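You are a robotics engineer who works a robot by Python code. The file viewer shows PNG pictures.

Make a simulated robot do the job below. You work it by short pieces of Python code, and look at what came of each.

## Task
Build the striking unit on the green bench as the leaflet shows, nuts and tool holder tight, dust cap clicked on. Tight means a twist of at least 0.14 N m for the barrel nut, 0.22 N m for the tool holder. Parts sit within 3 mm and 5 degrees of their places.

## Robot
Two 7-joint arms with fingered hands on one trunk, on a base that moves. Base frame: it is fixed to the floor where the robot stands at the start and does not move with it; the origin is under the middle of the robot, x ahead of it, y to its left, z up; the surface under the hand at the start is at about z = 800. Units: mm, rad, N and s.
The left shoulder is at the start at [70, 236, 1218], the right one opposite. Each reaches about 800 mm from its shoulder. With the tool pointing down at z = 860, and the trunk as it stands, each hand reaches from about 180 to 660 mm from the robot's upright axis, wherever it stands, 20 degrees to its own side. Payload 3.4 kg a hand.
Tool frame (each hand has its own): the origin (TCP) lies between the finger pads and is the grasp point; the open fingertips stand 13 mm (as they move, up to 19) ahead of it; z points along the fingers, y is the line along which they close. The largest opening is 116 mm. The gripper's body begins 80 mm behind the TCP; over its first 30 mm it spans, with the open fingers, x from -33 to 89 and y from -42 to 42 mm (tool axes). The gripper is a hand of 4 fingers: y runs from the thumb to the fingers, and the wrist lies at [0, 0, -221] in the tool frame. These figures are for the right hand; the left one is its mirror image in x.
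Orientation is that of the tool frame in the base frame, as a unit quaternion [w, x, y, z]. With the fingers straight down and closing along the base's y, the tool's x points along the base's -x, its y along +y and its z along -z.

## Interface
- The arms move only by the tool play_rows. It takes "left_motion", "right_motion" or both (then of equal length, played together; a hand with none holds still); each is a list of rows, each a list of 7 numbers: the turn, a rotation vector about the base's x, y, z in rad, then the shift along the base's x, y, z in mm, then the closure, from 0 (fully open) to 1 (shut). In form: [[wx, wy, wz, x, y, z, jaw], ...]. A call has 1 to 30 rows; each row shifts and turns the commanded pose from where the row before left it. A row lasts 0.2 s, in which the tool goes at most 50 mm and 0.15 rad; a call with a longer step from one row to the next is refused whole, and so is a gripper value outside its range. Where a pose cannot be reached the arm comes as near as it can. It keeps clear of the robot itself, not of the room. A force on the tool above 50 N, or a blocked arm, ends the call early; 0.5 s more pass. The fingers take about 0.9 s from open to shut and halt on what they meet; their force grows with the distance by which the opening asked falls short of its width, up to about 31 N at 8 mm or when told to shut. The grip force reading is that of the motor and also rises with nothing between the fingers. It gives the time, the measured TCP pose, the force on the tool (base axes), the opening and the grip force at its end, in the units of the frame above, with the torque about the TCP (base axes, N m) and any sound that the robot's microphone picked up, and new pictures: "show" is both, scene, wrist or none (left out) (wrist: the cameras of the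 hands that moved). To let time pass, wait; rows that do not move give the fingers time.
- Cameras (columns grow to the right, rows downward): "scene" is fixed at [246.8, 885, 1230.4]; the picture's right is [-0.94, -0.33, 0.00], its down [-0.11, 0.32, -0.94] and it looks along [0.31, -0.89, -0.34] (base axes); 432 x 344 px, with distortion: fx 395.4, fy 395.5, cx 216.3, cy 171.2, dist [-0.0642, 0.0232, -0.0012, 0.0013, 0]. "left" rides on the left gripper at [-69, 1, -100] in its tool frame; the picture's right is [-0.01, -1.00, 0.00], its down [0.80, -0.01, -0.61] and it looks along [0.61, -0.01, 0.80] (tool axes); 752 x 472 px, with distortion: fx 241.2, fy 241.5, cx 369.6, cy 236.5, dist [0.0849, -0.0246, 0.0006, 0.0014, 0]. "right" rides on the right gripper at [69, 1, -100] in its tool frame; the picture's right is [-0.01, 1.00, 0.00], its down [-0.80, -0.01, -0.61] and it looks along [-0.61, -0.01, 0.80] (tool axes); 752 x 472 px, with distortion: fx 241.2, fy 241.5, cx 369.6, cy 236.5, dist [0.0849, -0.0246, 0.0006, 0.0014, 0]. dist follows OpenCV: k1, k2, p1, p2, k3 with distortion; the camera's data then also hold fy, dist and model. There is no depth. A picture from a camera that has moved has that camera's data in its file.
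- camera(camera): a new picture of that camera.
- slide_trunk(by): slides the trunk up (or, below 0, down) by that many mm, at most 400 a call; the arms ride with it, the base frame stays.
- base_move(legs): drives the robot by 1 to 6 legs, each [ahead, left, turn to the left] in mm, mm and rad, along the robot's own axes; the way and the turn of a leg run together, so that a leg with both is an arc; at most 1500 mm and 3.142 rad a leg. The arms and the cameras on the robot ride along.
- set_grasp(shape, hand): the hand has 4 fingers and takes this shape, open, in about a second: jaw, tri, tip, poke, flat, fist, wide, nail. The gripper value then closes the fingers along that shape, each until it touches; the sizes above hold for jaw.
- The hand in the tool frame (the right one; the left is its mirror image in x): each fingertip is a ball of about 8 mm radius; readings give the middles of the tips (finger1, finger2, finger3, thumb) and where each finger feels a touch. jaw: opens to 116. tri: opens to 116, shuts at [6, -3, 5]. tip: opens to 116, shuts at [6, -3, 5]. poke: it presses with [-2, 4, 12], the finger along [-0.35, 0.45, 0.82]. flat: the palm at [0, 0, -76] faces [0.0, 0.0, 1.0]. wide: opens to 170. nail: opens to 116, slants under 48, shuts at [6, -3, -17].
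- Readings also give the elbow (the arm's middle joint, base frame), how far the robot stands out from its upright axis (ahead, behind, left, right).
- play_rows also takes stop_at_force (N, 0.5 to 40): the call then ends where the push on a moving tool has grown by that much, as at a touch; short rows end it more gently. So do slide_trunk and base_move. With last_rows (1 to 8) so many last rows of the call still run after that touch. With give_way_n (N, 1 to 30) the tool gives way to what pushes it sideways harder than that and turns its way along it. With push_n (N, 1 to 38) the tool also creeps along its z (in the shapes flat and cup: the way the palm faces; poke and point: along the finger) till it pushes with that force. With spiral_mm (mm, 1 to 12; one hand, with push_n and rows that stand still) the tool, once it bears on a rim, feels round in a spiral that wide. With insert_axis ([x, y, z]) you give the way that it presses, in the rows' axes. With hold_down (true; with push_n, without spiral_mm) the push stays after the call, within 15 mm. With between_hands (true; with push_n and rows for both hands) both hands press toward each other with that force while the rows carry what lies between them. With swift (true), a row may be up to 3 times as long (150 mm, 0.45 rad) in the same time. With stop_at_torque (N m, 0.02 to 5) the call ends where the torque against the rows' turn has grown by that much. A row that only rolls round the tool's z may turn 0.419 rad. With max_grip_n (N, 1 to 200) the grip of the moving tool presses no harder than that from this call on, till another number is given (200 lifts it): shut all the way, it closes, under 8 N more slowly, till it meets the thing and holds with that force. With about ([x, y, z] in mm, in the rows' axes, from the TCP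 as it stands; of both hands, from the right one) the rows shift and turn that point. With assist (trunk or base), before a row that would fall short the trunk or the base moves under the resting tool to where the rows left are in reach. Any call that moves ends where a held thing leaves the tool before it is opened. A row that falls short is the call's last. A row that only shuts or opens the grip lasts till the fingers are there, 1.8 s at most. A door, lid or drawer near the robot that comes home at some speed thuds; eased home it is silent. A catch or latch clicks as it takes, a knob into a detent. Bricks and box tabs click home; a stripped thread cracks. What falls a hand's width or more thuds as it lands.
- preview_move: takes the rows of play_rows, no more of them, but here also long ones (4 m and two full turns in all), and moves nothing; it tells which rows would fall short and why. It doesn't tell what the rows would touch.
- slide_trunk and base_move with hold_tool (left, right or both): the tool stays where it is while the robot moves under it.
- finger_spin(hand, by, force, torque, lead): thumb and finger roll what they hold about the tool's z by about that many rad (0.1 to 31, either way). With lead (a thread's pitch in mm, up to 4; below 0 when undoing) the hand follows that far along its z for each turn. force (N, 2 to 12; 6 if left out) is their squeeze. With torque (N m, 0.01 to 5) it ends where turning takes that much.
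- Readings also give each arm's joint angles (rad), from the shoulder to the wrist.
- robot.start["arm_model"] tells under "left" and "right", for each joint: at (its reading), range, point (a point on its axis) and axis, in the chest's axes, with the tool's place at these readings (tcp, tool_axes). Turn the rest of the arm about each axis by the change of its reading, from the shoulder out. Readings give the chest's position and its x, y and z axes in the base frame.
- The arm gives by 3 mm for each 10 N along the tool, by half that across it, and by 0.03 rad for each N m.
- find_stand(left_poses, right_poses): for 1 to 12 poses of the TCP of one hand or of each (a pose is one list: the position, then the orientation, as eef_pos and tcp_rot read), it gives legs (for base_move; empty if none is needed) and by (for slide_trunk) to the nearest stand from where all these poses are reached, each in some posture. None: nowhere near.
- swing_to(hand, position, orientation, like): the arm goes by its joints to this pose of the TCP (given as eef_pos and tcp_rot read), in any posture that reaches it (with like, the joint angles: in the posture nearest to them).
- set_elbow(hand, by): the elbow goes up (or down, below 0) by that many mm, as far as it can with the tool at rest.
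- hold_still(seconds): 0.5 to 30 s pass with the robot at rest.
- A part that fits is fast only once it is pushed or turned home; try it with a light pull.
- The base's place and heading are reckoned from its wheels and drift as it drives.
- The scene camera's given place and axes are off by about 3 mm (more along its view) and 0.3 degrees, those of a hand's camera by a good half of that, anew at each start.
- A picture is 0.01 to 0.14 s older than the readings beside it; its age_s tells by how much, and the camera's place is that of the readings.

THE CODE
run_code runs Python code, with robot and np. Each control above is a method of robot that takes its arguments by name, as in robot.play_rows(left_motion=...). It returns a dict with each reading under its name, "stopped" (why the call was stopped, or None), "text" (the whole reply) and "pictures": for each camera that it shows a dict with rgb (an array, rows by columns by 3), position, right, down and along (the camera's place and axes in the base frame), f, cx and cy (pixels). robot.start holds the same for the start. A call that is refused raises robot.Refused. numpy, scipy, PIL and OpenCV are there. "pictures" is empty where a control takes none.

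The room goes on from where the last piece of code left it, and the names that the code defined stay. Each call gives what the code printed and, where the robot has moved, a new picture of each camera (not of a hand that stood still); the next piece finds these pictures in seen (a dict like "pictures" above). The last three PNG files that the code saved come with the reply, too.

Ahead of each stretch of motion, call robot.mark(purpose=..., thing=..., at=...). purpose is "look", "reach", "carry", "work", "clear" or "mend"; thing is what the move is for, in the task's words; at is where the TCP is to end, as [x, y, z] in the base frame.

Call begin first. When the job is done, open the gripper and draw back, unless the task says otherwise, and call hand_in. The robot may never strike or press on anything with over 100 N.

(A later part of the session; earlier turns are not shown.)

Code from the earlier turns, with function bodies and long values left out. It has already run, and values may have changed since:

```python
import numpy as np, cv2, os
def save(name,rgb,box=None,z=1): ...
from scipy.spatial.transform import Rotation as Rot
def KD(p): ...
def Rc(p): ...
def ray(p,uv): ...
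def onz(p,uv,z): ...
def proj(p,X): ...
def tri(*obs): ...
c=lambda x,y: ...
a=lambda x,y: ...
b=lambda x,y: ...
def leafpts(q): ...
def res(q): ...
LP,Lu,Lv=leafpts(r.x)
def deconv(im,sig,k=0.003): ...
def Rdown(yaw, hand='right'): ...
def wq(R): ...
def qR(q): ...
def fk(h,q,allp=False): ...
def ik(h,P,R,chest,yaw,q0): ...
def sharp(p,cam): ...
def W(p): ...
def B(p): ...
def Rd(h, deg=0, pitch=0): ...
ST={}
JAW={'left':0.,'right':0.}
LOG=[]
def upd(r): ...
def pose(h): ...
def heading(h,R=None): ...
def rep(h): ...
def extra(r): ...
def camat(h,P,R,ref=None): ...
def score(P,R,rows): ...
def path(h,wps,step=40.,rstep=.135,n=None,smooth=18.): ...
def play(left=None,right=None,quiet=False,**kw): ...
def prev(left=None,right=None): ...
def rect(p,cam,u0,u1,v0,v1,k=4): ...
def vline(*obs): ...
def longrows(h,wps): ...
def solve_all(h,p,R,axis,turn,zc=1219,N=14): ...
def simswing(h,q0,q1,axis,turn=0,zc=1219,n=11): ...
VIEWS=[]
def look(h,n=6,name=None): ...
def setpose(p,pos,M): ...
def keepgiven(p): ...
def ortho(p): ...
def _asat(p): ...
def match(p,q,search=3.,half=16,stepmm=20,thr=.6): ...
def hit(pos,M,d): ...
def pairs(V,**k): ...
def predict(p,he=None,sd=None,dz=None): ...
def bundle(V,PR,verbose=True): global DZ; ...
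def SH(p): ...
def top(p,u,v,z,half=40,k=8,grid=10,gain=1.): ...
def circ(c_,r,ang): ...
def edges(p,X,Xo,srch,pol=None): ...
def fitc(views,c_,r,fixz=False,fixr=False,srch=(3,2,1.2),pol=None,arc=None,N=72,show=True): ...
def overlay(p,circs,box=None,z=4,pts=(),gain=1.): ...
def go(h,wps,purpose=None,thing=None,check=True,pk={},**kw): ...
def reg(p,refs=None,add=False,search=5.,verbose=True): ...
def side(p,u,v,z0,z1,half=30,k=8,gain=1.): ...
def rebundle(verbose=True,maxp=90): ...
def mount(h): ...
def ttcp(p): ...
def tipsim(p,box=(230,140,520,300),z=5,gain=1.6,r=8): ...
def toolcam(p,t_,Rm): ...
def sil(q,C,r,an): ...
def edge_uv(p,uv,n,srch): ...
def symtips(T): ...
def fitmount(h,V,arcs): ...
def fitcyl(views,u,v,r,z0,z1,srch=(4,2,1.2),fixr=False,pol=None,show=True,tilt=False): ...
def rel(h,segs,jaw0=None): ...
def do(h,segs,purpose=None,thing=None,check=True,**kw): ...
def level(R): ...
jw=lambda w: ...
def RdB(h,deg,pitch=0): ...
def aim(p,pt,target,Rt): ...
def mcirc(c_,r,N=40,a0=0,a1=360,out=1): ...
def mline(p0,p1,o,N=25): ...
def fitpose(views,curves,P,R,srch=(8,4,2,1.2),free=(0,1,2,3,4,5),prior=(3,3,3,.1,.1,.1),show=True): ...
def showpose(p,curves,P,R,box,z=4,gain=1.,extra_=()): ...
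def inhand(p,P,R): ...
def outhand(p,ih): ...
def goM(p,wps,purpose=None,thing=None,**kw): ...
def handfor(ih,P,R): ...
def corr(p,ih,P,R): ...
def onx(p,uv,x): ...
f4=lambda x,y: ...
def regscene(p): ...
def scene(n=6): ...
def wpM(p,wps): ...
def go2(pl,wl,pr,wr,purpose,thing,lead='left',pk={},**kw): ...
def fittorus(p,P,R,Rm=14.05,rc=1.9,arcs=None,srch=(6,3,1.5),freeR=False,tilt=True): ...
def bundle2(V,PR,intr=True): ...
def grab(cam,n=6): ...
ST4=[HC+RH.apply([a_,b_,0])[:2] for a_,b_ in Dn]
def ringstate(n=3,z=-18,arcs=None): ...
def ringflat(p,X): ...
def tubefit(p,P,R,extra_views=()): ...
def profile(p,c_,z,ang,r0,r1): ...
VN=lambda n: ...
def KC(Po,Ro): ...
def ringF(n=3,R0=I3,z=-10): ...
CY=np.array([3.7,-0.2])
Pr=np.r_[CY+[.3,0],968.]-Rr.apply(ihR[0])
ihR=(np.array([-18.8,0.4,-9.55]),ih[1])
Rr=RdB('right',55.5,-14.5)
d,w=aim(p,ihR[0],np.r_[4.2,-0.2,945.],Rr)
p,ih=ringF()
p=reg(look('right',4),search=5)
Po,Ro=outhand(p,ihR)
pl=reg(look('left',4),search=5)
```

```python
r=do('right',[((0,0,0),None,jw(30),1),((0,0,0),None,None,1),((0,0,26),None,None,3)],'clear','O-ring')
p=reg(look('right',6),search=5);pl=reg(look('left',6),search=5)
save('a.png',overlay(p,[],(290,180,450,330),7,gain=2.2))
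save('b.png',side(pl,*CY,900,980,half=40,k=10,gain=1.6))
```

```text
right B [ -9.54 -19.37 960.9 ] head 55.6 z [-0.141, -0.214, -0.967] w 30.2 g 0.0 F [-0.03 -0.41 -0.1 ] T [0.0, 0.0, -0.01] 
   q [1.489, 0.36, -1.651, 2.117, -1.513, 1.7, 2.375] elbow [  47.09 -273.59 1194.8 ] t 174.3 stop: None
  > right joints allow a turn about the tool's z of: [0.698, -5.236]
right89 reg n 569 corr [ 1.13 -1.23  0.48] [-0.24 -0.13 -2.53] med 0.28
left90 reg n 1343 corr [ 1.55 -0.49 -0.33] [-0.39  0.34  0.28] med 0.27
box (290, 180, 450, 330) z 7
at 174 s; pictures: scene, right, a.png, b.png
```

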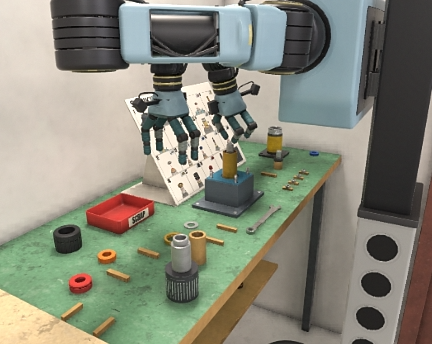

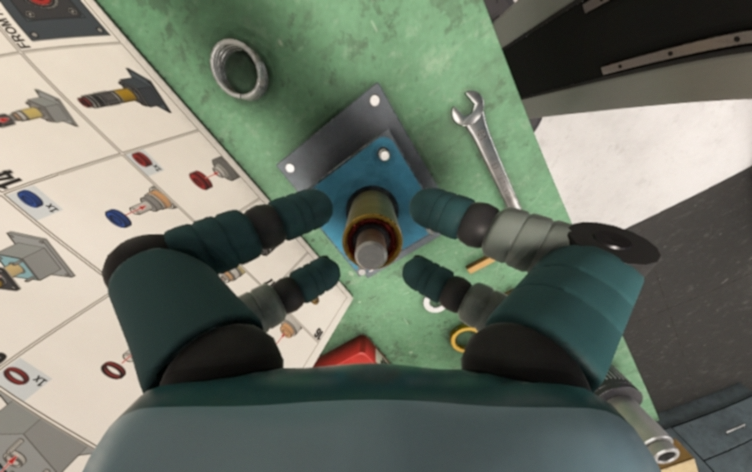

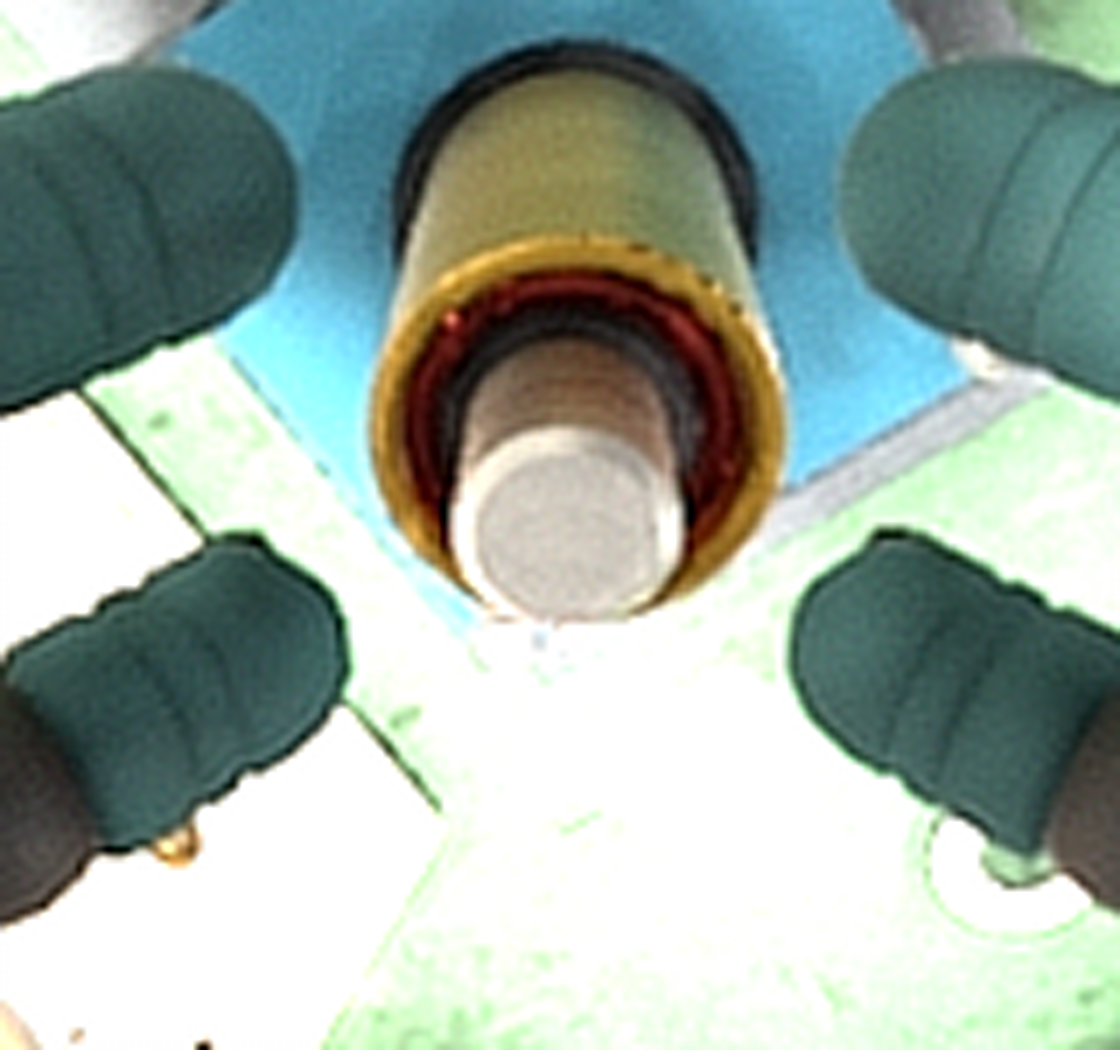

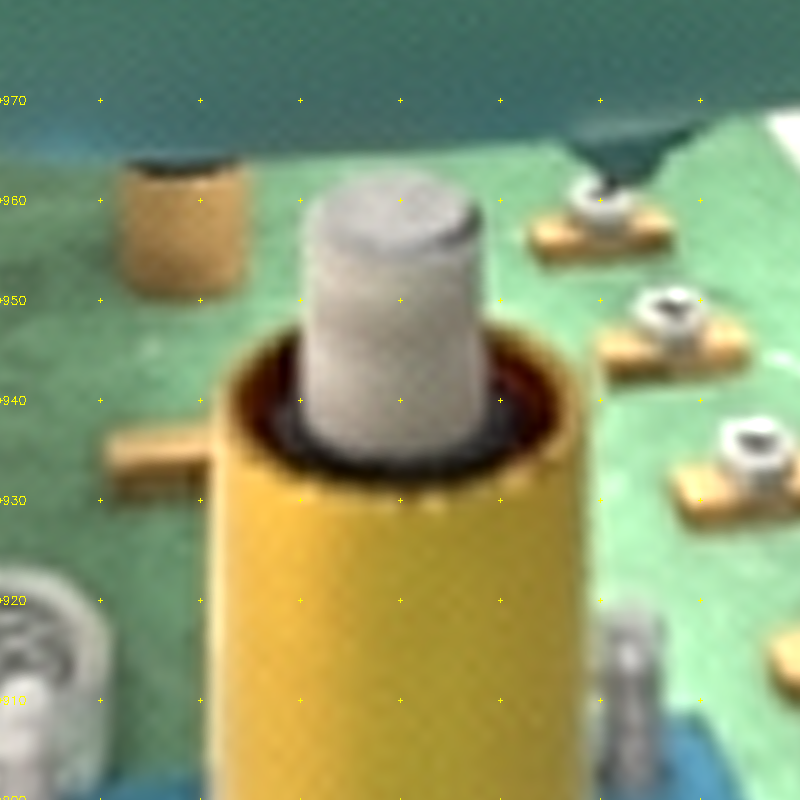

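```python
xr=fitc([p,pl],np.r_[CY,940.],16,arc=(180,110),srch=(1.5,1.2))
im=overlay(p,[(4.0,-.3,934,12.5),(4.0,-.3,934,15.5)],(335,205,410,275),14,gain=2.6)
U=proj(pl,W([3.7,-.2,940]));bx=(int(U[0]-32),int(U[1]-30),int(U[0]+32),int(U[1]+30))
im2=overlay(pl,[(4.0,-.3,934,12.5),(4.0,-.3,934,15.5)],bx,14,gain=2.6)
save('a.png',im);save('b.png',im2)
```

```text
c [  3.94  -0.21 940.11] dia 32.91 n 143 med 0.18
box (335, 205, 410, 275) z 14
box (323, 315, 387, 375) z 14
at 174 s; pictures: a.png, b.png
```

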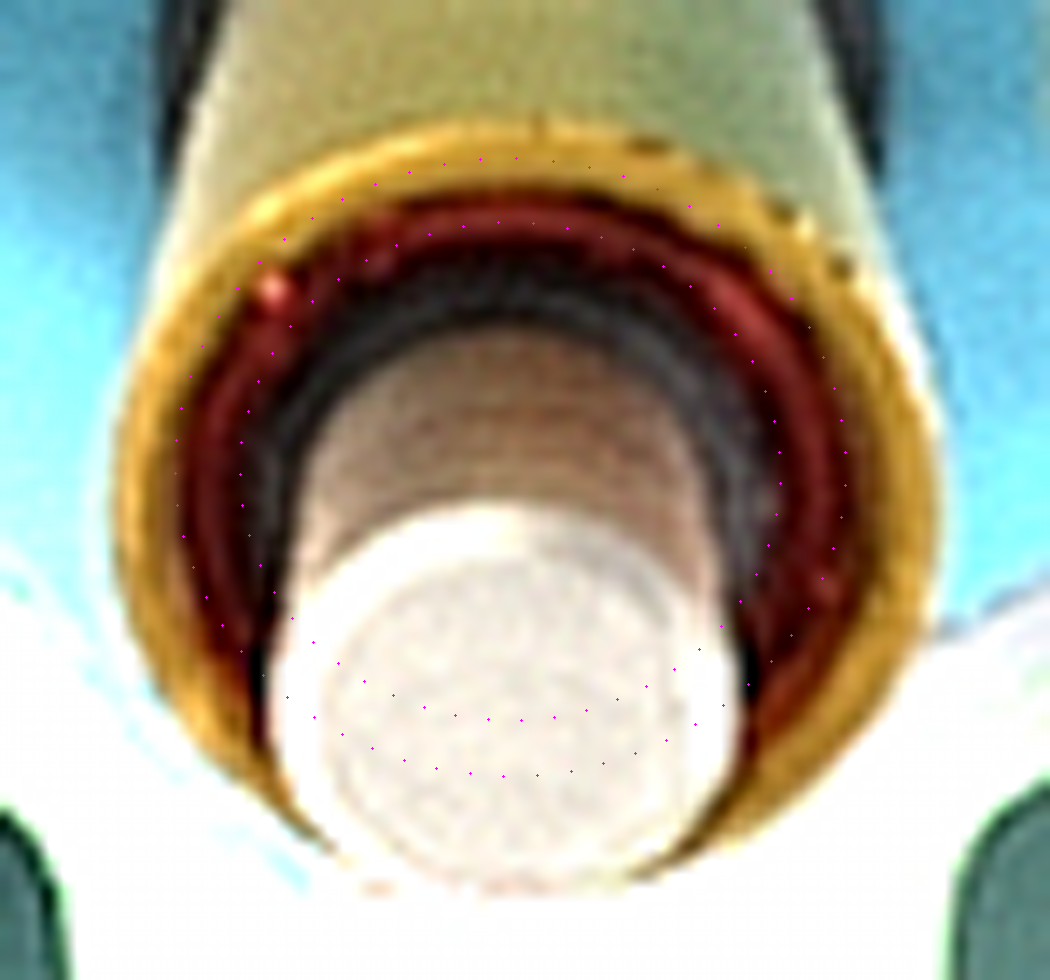

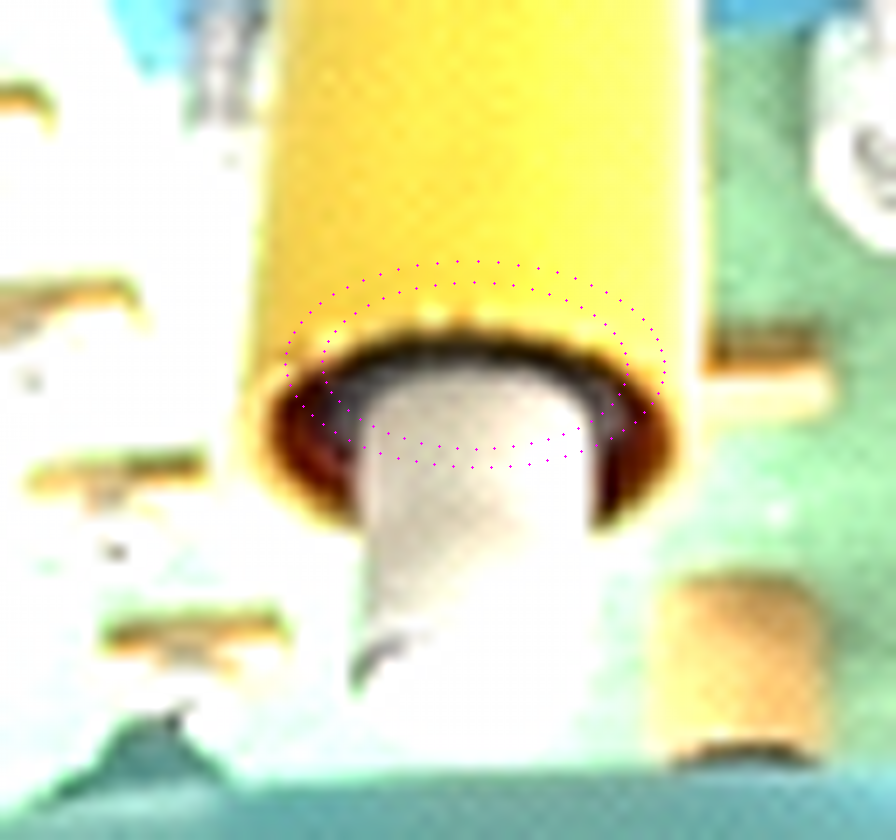

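```python
import os,glob
print(sorted(glob.glob('*.png')),os.getcwd())
print([(v['name'],B(v['position']).round().tolist()) for v in VIEWS if v['hand']!='scene'])
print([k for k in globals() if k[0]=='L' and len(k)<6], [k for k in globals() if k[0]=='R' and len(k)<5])
```

```text
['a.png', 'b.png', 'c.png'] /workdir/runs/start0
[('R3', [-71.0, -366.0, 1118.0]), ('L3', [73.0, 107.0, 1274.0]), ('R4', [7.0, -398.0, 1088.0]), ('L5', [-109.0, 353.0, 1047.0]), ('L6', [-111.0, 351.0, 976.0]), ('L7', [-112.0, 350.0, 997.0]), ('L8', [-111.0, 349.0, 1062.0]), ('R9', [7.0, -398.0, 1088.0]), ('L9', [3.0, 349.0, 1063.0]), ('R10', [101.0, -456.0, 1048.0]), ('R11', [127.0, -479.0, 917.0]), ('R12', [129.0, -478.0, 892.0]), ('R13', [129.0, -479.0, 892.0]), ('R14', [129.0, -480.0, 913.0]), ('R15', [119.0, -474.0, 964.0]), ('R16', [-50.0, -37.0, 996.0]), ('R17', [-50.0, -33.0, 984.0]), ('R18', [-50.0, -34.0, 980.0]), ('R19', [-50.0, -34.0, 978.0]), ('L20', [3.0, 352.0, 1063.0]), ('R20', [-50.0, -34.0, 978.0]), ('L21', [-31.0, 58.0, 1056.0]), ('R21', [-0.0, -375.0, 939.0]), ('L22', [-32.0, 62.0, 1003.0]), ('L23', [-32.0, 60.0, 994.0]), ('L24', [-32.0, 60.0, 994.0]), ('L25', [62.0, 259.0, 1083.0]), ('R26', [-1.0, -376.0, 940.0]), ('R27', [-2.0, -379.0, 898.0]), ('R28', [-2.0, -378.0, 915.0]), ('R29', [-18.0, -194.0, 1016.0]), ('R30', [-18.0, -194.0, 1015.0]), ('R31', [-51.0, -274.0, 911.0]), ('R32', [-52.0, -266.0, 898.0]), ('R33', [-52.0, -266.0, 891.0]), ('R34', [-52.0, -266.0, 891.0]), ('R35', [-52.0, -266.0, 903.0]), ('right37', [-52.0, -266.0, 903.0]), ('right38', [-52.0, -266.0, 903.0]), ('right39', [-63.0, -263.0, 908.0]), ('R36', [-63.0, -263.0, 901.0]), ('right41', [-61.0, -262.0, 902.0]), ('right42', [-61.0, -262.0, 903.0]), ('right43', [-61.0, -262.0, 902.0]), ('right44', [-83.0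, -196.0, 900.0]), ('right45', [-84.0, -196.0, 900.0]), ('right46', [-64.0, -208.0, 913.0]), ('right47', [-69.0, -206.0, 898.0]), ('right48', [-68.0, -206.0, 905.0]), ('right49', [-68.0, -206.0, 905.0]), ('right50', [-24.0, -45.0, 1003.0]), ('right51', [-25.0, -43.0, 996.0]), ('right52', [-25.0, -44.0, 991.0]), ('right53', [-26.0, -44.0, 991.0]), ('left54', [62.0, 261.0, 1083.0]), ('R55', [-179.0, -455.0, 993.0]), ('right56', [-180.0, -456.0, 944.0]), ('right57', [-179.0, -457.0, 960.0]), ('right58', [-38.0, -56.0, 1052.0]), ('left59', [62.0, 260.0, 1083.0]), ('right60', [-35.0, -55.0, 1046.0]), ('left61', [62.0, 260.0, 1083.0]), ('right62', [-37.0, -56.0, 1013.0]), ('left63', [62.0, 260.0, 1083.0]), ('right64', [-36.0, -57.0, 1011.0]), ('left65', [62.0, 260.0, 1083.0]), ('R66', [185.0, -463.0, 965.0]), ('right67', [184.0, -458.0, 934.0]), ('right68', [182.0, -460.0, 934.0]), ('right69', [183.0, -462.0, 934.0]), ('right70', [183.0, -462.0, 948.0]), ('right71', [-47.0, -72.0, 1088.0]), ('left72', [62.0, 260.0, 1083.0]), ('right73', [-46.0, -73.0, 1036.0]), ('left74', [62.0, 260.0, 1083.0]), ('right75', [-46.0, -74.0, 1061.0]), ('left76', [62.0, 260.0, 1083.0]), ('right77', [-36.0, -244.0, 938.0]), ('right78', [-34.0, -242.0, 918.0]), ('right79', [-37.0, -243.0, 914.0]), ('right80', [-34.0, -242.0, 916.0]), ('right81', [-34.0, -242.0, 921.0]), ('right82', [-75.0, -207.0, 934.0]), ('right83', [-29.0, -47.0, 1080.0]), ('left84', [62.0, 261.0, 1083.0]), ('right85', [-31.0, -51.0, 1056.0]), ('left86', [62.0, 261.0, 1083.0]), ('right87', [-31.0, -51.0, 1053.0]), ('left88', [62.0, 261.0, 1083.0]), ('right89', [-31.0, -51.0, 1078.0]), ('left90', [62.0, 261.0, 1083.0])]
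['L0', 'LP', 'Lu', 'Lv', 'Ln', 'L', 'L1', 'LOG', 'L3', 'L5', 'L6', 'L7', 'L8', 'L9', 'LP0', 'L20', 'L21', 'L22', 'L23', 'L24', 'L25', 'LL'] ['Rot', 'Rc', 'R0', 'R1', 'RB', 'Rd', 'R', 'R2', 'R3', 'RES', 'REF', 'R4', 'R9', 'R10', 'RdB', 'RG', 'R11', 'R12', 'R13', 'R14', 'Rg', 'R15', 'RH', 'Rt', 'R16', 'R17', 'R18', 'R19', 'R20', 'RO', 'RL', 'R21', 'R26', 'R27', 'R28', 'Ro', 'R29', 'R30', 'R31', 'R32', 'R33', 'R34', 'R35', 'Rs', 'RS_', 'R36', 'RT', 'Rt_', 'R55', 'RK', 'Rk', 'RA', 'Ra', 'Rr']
at 174 s; pictures: none, as the robot has not moved
```

```python
print(LP,Lu,Lv)
def leaf(p,v0,v1,z0,z1,k=4,gain=1.):
    vv,ss=np.meshgrid(np.arange(v1,v0,-1/k),np.arange(z1,z0,-1/k/np.hypot(1,.56)))
    X=np.stack([101+.56*(ss-804),vv,ss],-1)
    uv=proj(p,W(X.reshape(-1,3))).reshape(vv.shape+(2,)).astype(np.float32)
    return np.clip(gain*cv2.remap(SH(p).astype(np.float32),uv[...,0],uv[...,1],cv2.INTER_CUBIC),0,255).astype(np.uint8)
save('a.png',leaf(VN('L3'),-325,97,800,1070,k=3.6))
save('b.png',np.hstack([side(VN(n),50,-449.6,795,915,half=65,k=5,gain=1.3) for n in('right56','R55')]))
save('c.png',np.hstack([top(VN(n),50,-449.6,811,half=70,k=5,gain=1.6) for n in('R4','R10')]))
```

```text
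[[ 654.92   40.31  804.16]
 [ 583.39 -363.91  804.16]
 [ 800.96   14.47 1066.38]
 [ 729.44 -389.75 1066.38]] [-0.17 -0.98  0.  ] [ 0.48 -0.09  0.87]
at 174 s; pictures: a.png, b.png, c.png
```

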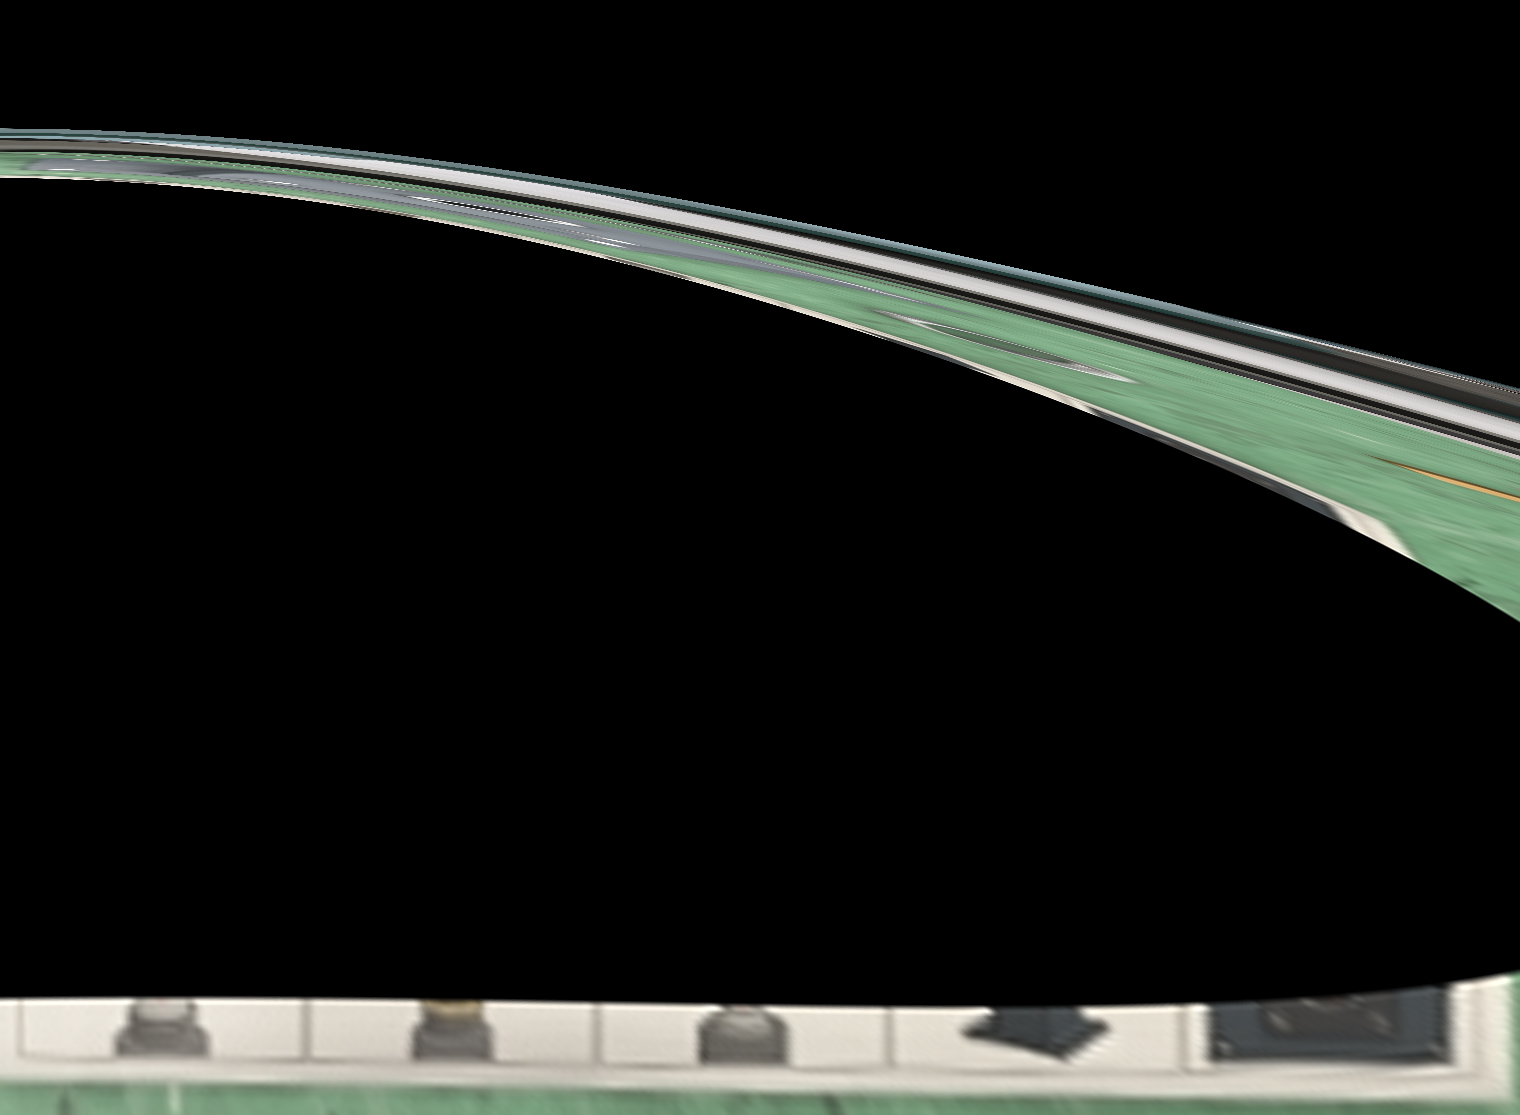

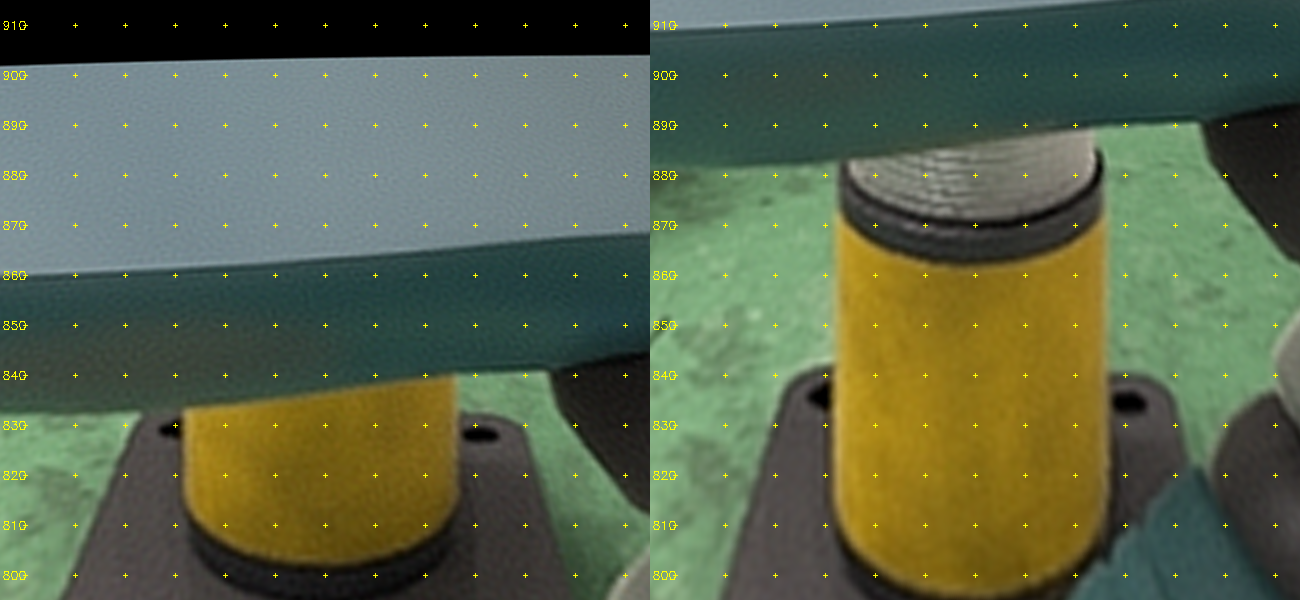

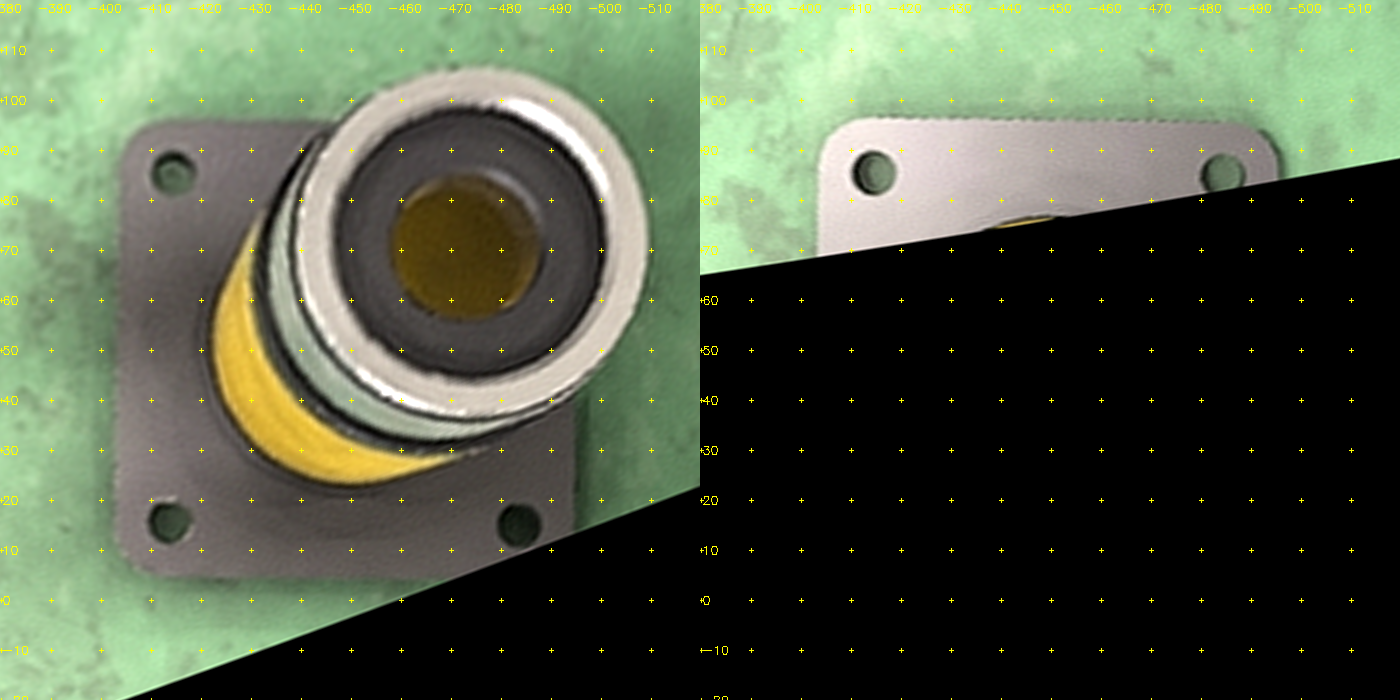

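```python
def leaf(p,v0,v1,z0,z1,k=4,gain=1.):
    vv,ss=np.meshgrid(np.arange(v1,v0,-1/k),np.arange(z1,z0,-1/k/np.hypot(1,.56)))
    X=W(np.stack([101+.56*(ss-804),vv,ss],-1).reshape(-1,3));c=(X-np.array(p['position']))@Rc(p);ok=(c[:,2]>0)&(np.hypot(c[:,0],c[:,1])/c[:,2]<1.85)
    uv=proj(p,X);uv[~ok]=-10;uv=uv.reshape(vv.shape+(2,)).astype(np.float32)
    return np.clip(gain*cv2.remap(SH(p).astype(np.float32),uv[...,0],uv[...,1],cv2.INTER_CUBIC),0,255).astype(np.uint8)
save('a.png',leaf(VN('R29'),-325,97,800,1070,k=3.6,gain=1.15))
save('b.png',leaf(VN('right71'),-325,97,800,1070,k=3.6,gain=1.15))
save('c.png',leaf(VN('L21'),-325,97,800,1070,k=3.6,gain=1.15))
```

```text
at 174 s; pictures: a.png, b.png, c.png
```

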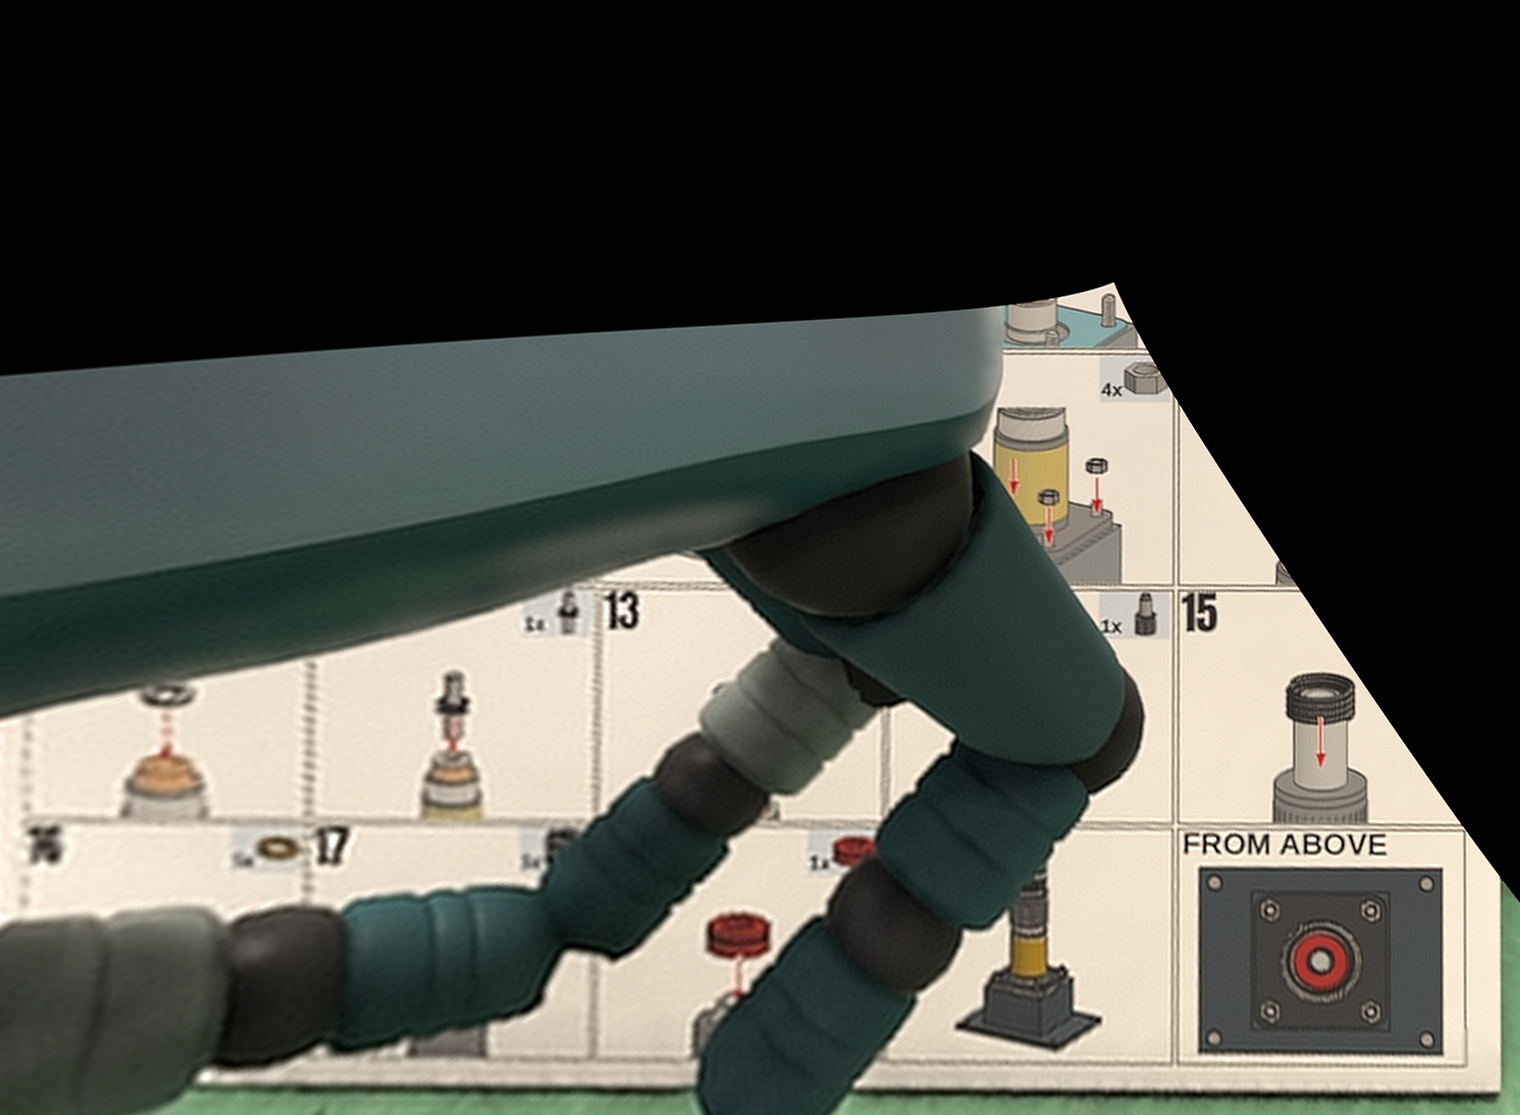

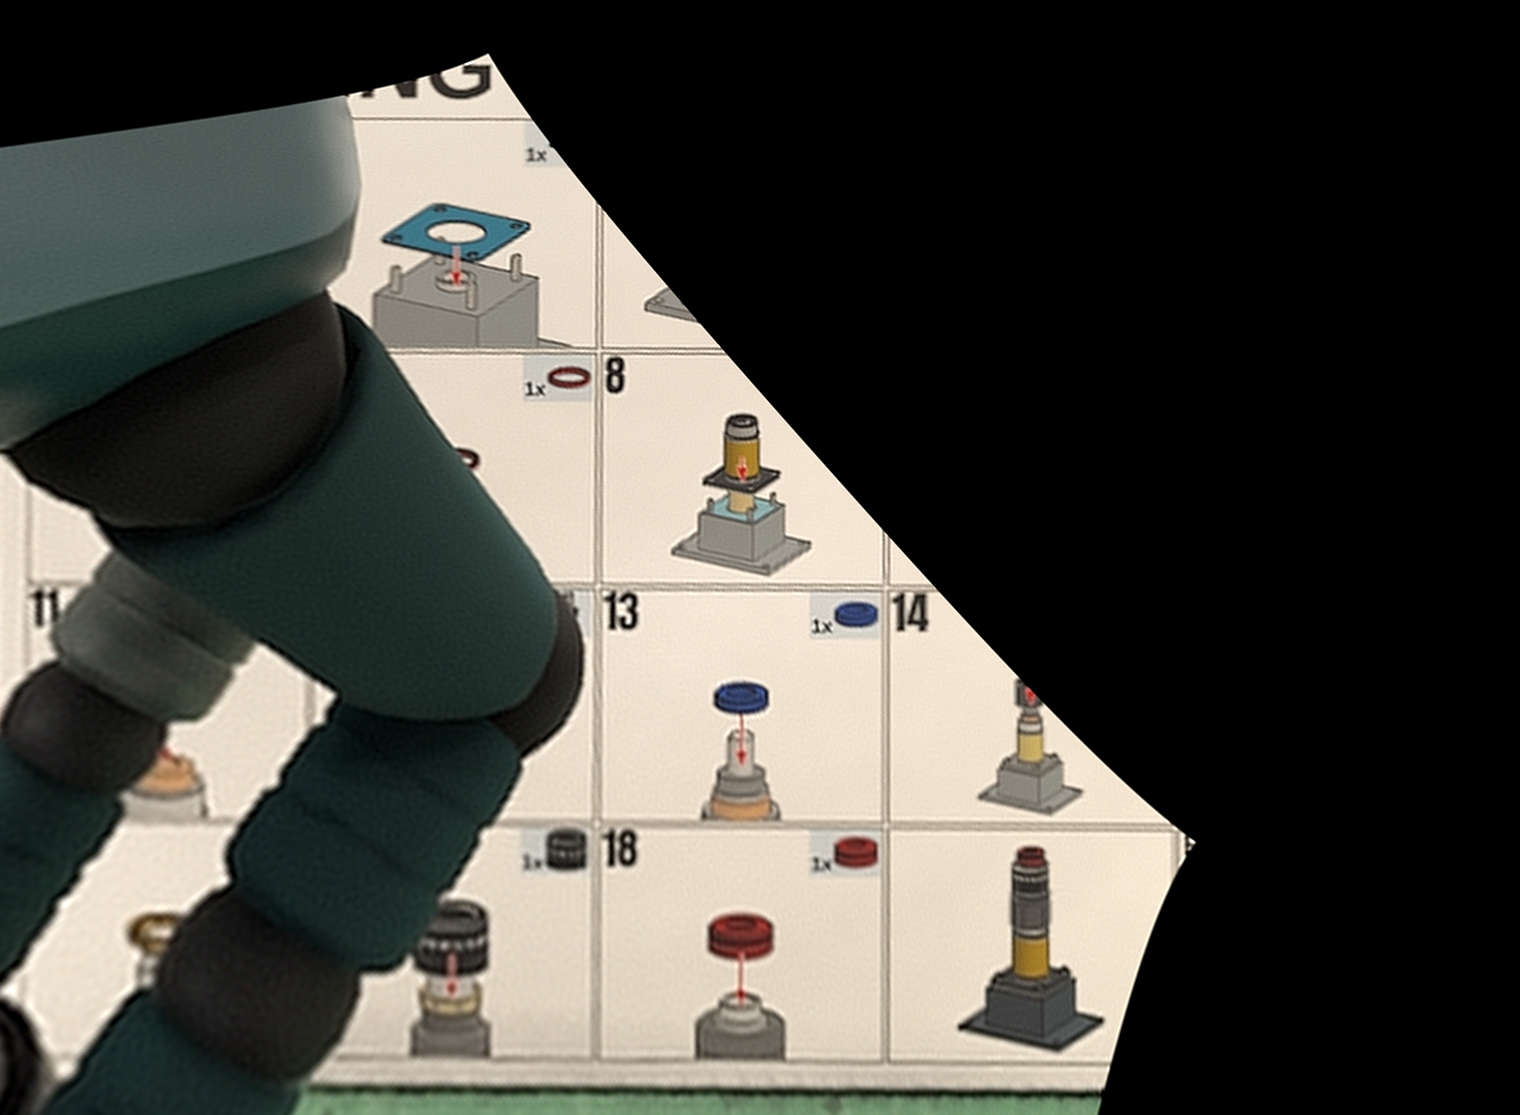

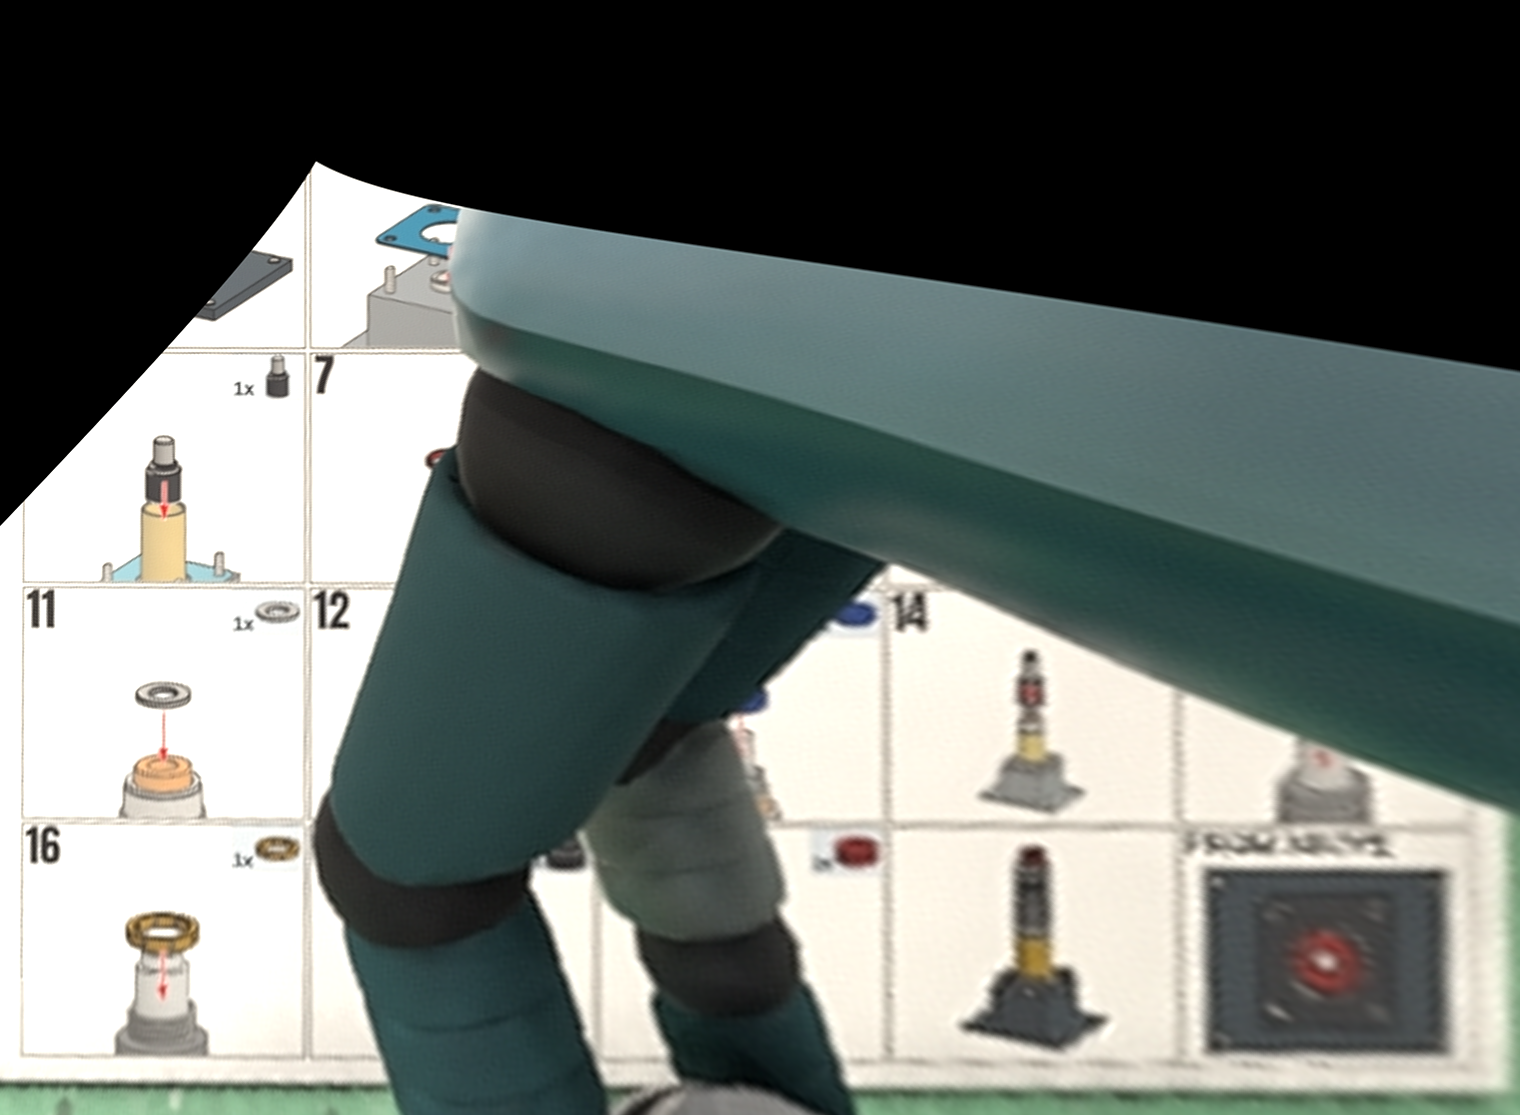

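```python
import re
for l in LOG:
    if l and 'right_elbow' in l:
        e=re.search(r'right_elbow: (\[.*?\])',l);t=re.search(r'right_eef_pos: (\[.*?\])',l);c=re.search(r'clock: ([\d.]+)',l)
        if e and t:
            E=B(eval(e.group(1)));T=B(eval(t.group(1)))
            if T[1]<-300: print(c.group(1),T.round(),E.round())
print(LOG[-1])
```

```text
10.3 [  10. -338. 1032.] [-310. -479. 1211.]
12.0 [  69. -377.  984.] [-222. -451. 1283.]
16.5 [  70. -375.  985.] [-216. -450. 1282.]
18.3 [  70. -375.  985.] [-216. -450. 1282.]
20.2 [  70. -375.  985.] [-216. -450. 1282.]
21.7 [  70. -375.  985.] [-216. -450. 1282.]
23.3 [  70. -375.  985.] [-216. -450. 1282.]
26.4 [  68. -376.  985.] [-219. -479. 1173.]
29.2 [ 165. -447.  945.] [-139. -467. 1192.]
30.9 [ 198. -470.  819.] [-104. -447. 1143.]
32.1 [ 199. -469.  797.] [-101. -437. 1133.]
33.2 [ 200. -469.  794.] [-100. -438. 1130.]
34.9 [ 200. -469.  793.] [-100. -438. 1130.]
36.1 [ 200. -469.  814.] [-101. -443. 1141.]
37.5 [ 190. -463.  866.] [-125. -460. 1165.]
49.4 [  62. -344.  839.] [-190. -478. 1202.]
52.3 [  63. -344.  842.] [-188. -475. 1204.]
54.0 [  64. -344.  842.] [-191. -480. 1200.]
55.1 [  63. -344.  842.] [-191. -480. 1200.]
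56.9 [  64. -344.  842.] [-191. -480. 1200.]
59.1 [  64. -344.  842.] [-191. -480. 1200.]
60.5 [  62. -345.  798.] [-182. -477. 1180.]
61.8 [  62. -346.  793.] [-179. -475. 1173.]
63.3 [  62. -346.  793.] [-179. -475. 1173.]
64.5 [  62. -345.  816.] [-185. -478. 1187.]
114.7 [-117. -446.  889.] [-337. -429. 1322.]
116.2 [-117. -446.  841.] [-305. -452. 1302.]
117.5 [-116. -447.  839.] [-306. -455. 1301.]
118.6 [-117. -447.  855.] [-317. -447. 1308.]
133.6 [ 251. -460.  861.] [ -44. -413. 1148.]
135.6 [ 249. -456.  829.] [ -41. -402. 1139.]
136.4 [ 248. -458.  831.] [ -44. -406. 1139.]
138.9 [ 248. -459.  831.] [ -43. -404. 1137.]
140.0 [ 248. -458.  845.] [ -47. -409. 1142.]
clock: 174.3
left_eef_pos: [617.8, 148.4, 982.0]
left_tcp_rot: [-0.001, -0.58, 0.815, 0.0]
left_wrist_force: [0.5, -0.4, -0.4]
left_wrist_torque: [0.02, 0.0, -0.01]
left_width: 89.3
left_grasp_force: 0.1
left_shape: jaw
left_fingertips: [[-19.1, 52.3, 4.9], [19.2, 53.3, 4.4], [18.6, -52.4, 4.7], [-18.9, -53.3, 5.7]]
left_joint angles: [1.635, 1.005, -1.696, 2.365, -1.6, 1.496, 1.183]
left_elbow: [567.7, 450.7, 1228.5]
right_eef_pos: [524.5, -51.6, 960.9]
right_tcp_rot: [-0.118, -0.391, 0.911, -0.053]
right_wrist_force: [-0.1, -0.4, -0.1]
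right_wrist_torque: [0.0, 0.0, -0.01]
right_width: 30.2
right_grasp_force: 0.0
right_shape: nail
right_fingertips: [[18.8, 23.4, -17.1], [-19.0, 23.1, -17.3], [-18.7, -23.2, -17.5], [18.8, -22.8, -16.5]]
right_joint angles: [1.489, 0.36, -1.651, 2.117, -1.513, 1.7, 2.375]
right_elbow: [539.9, -311.6, 1194.8]
right joints allow a turn about the tool's z of: [0.698, -5.236]
trunk travel left (down, up): [-724.0, 216.0]
robot x, y, heading: [256.5, 44.2, -0.157]
stands out: [409.0, 263.0, 516.0, 361.0]
chest position: [260.9, 41.4, 1220.5]
chest axes: [[0.9874, -0.1582, -0.0024], [0.1582, 0.9874, -0.0007], [0.0025, 0.0003, 1.0]]
at 174 s; pictures: none, as the robot has not moved
```

```python
BA=np.array([50.3,-448.9]);Rb=RdB('right',89.4,0)
robot.mark(purpose='reach',thing='barrel',at=W(np.r_[BA,872.]).tolist())
r=upd(robot.set_grasp(shape='jaw',hand='right'));JAW['right']=0.;rep('right')
p=reg(look('right',2),search=5)
r=goM(p,[((0,-110,975),RdB('right',63,-12)),((45,-410,965),RdB('right',86,-1),jw(80)),(np.r_[BA,930.],Rb,jw(76))],'reach','barrel',pk=dict(smooth=30.))
p=reg(look('right',4),search=8);print(ttcp(p)[0])
def BC(P,R): return [tuple(P+R.apply([a_*35,b_*35,8]))+(4.5,) for a_ in(1,-1) for b_ in (1,-1)]+[tuple(P+R.apply([0,0,100]))+(r_,) for r_ in(24,19.5)]+[tuple(P+R.apply([0,0,15]))+(27,)]
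save('a.png',overlay(p,BC(np.r_[BA,803.],Rot.from_euler('z',-.6,degrees=True)),(230,60,520,330),4,gain=1.5))
```

```text
right B [ -9.37 -19.14 961.  ] head 55.6 z [-0.141, -0.214, -0.967] w 113.4 g 0.0 F [-0.81 -0.03  0.6 ] T [0.021, -0.007, 0.02] 
   q [1.489, 0.36, -1.649, 2.115, -1.513, 1.7, 2.374] elbow [  47.09 -273.59 1194.8 ] t 175.2 stop: None
right91 reg n 620 corr [ 1.2  -1.19  0.49] [-0.48  0.11 -2.77] med 0.3
right B [  47.2  -452.56  930.5 ] head 89.2 z [-0.007, 0.001, -1.0] w 75.8 g 0.0 F [ 0.54 -0.82 -0.2 ] T [-0.011, 0.008, 0.0] 
   q [1.501, 1.798, -1.717, 1.979, -1.639, 1.372, 0.204] elbow [-251.42 -478.87 1214.6 ] t 179.1 stop: None
  > right joints allow a turn about the tool's z of: [2.793, -3.142]
right92 reg n 649 corr [3.59 1.12 0.72] [-1.95  0.86 -1.93] med 0.35
[  50.1  -448.53  931.46]
box (230, 60, 520, 330) z 4
at 179 s; pictures: scene, right, a.png
```

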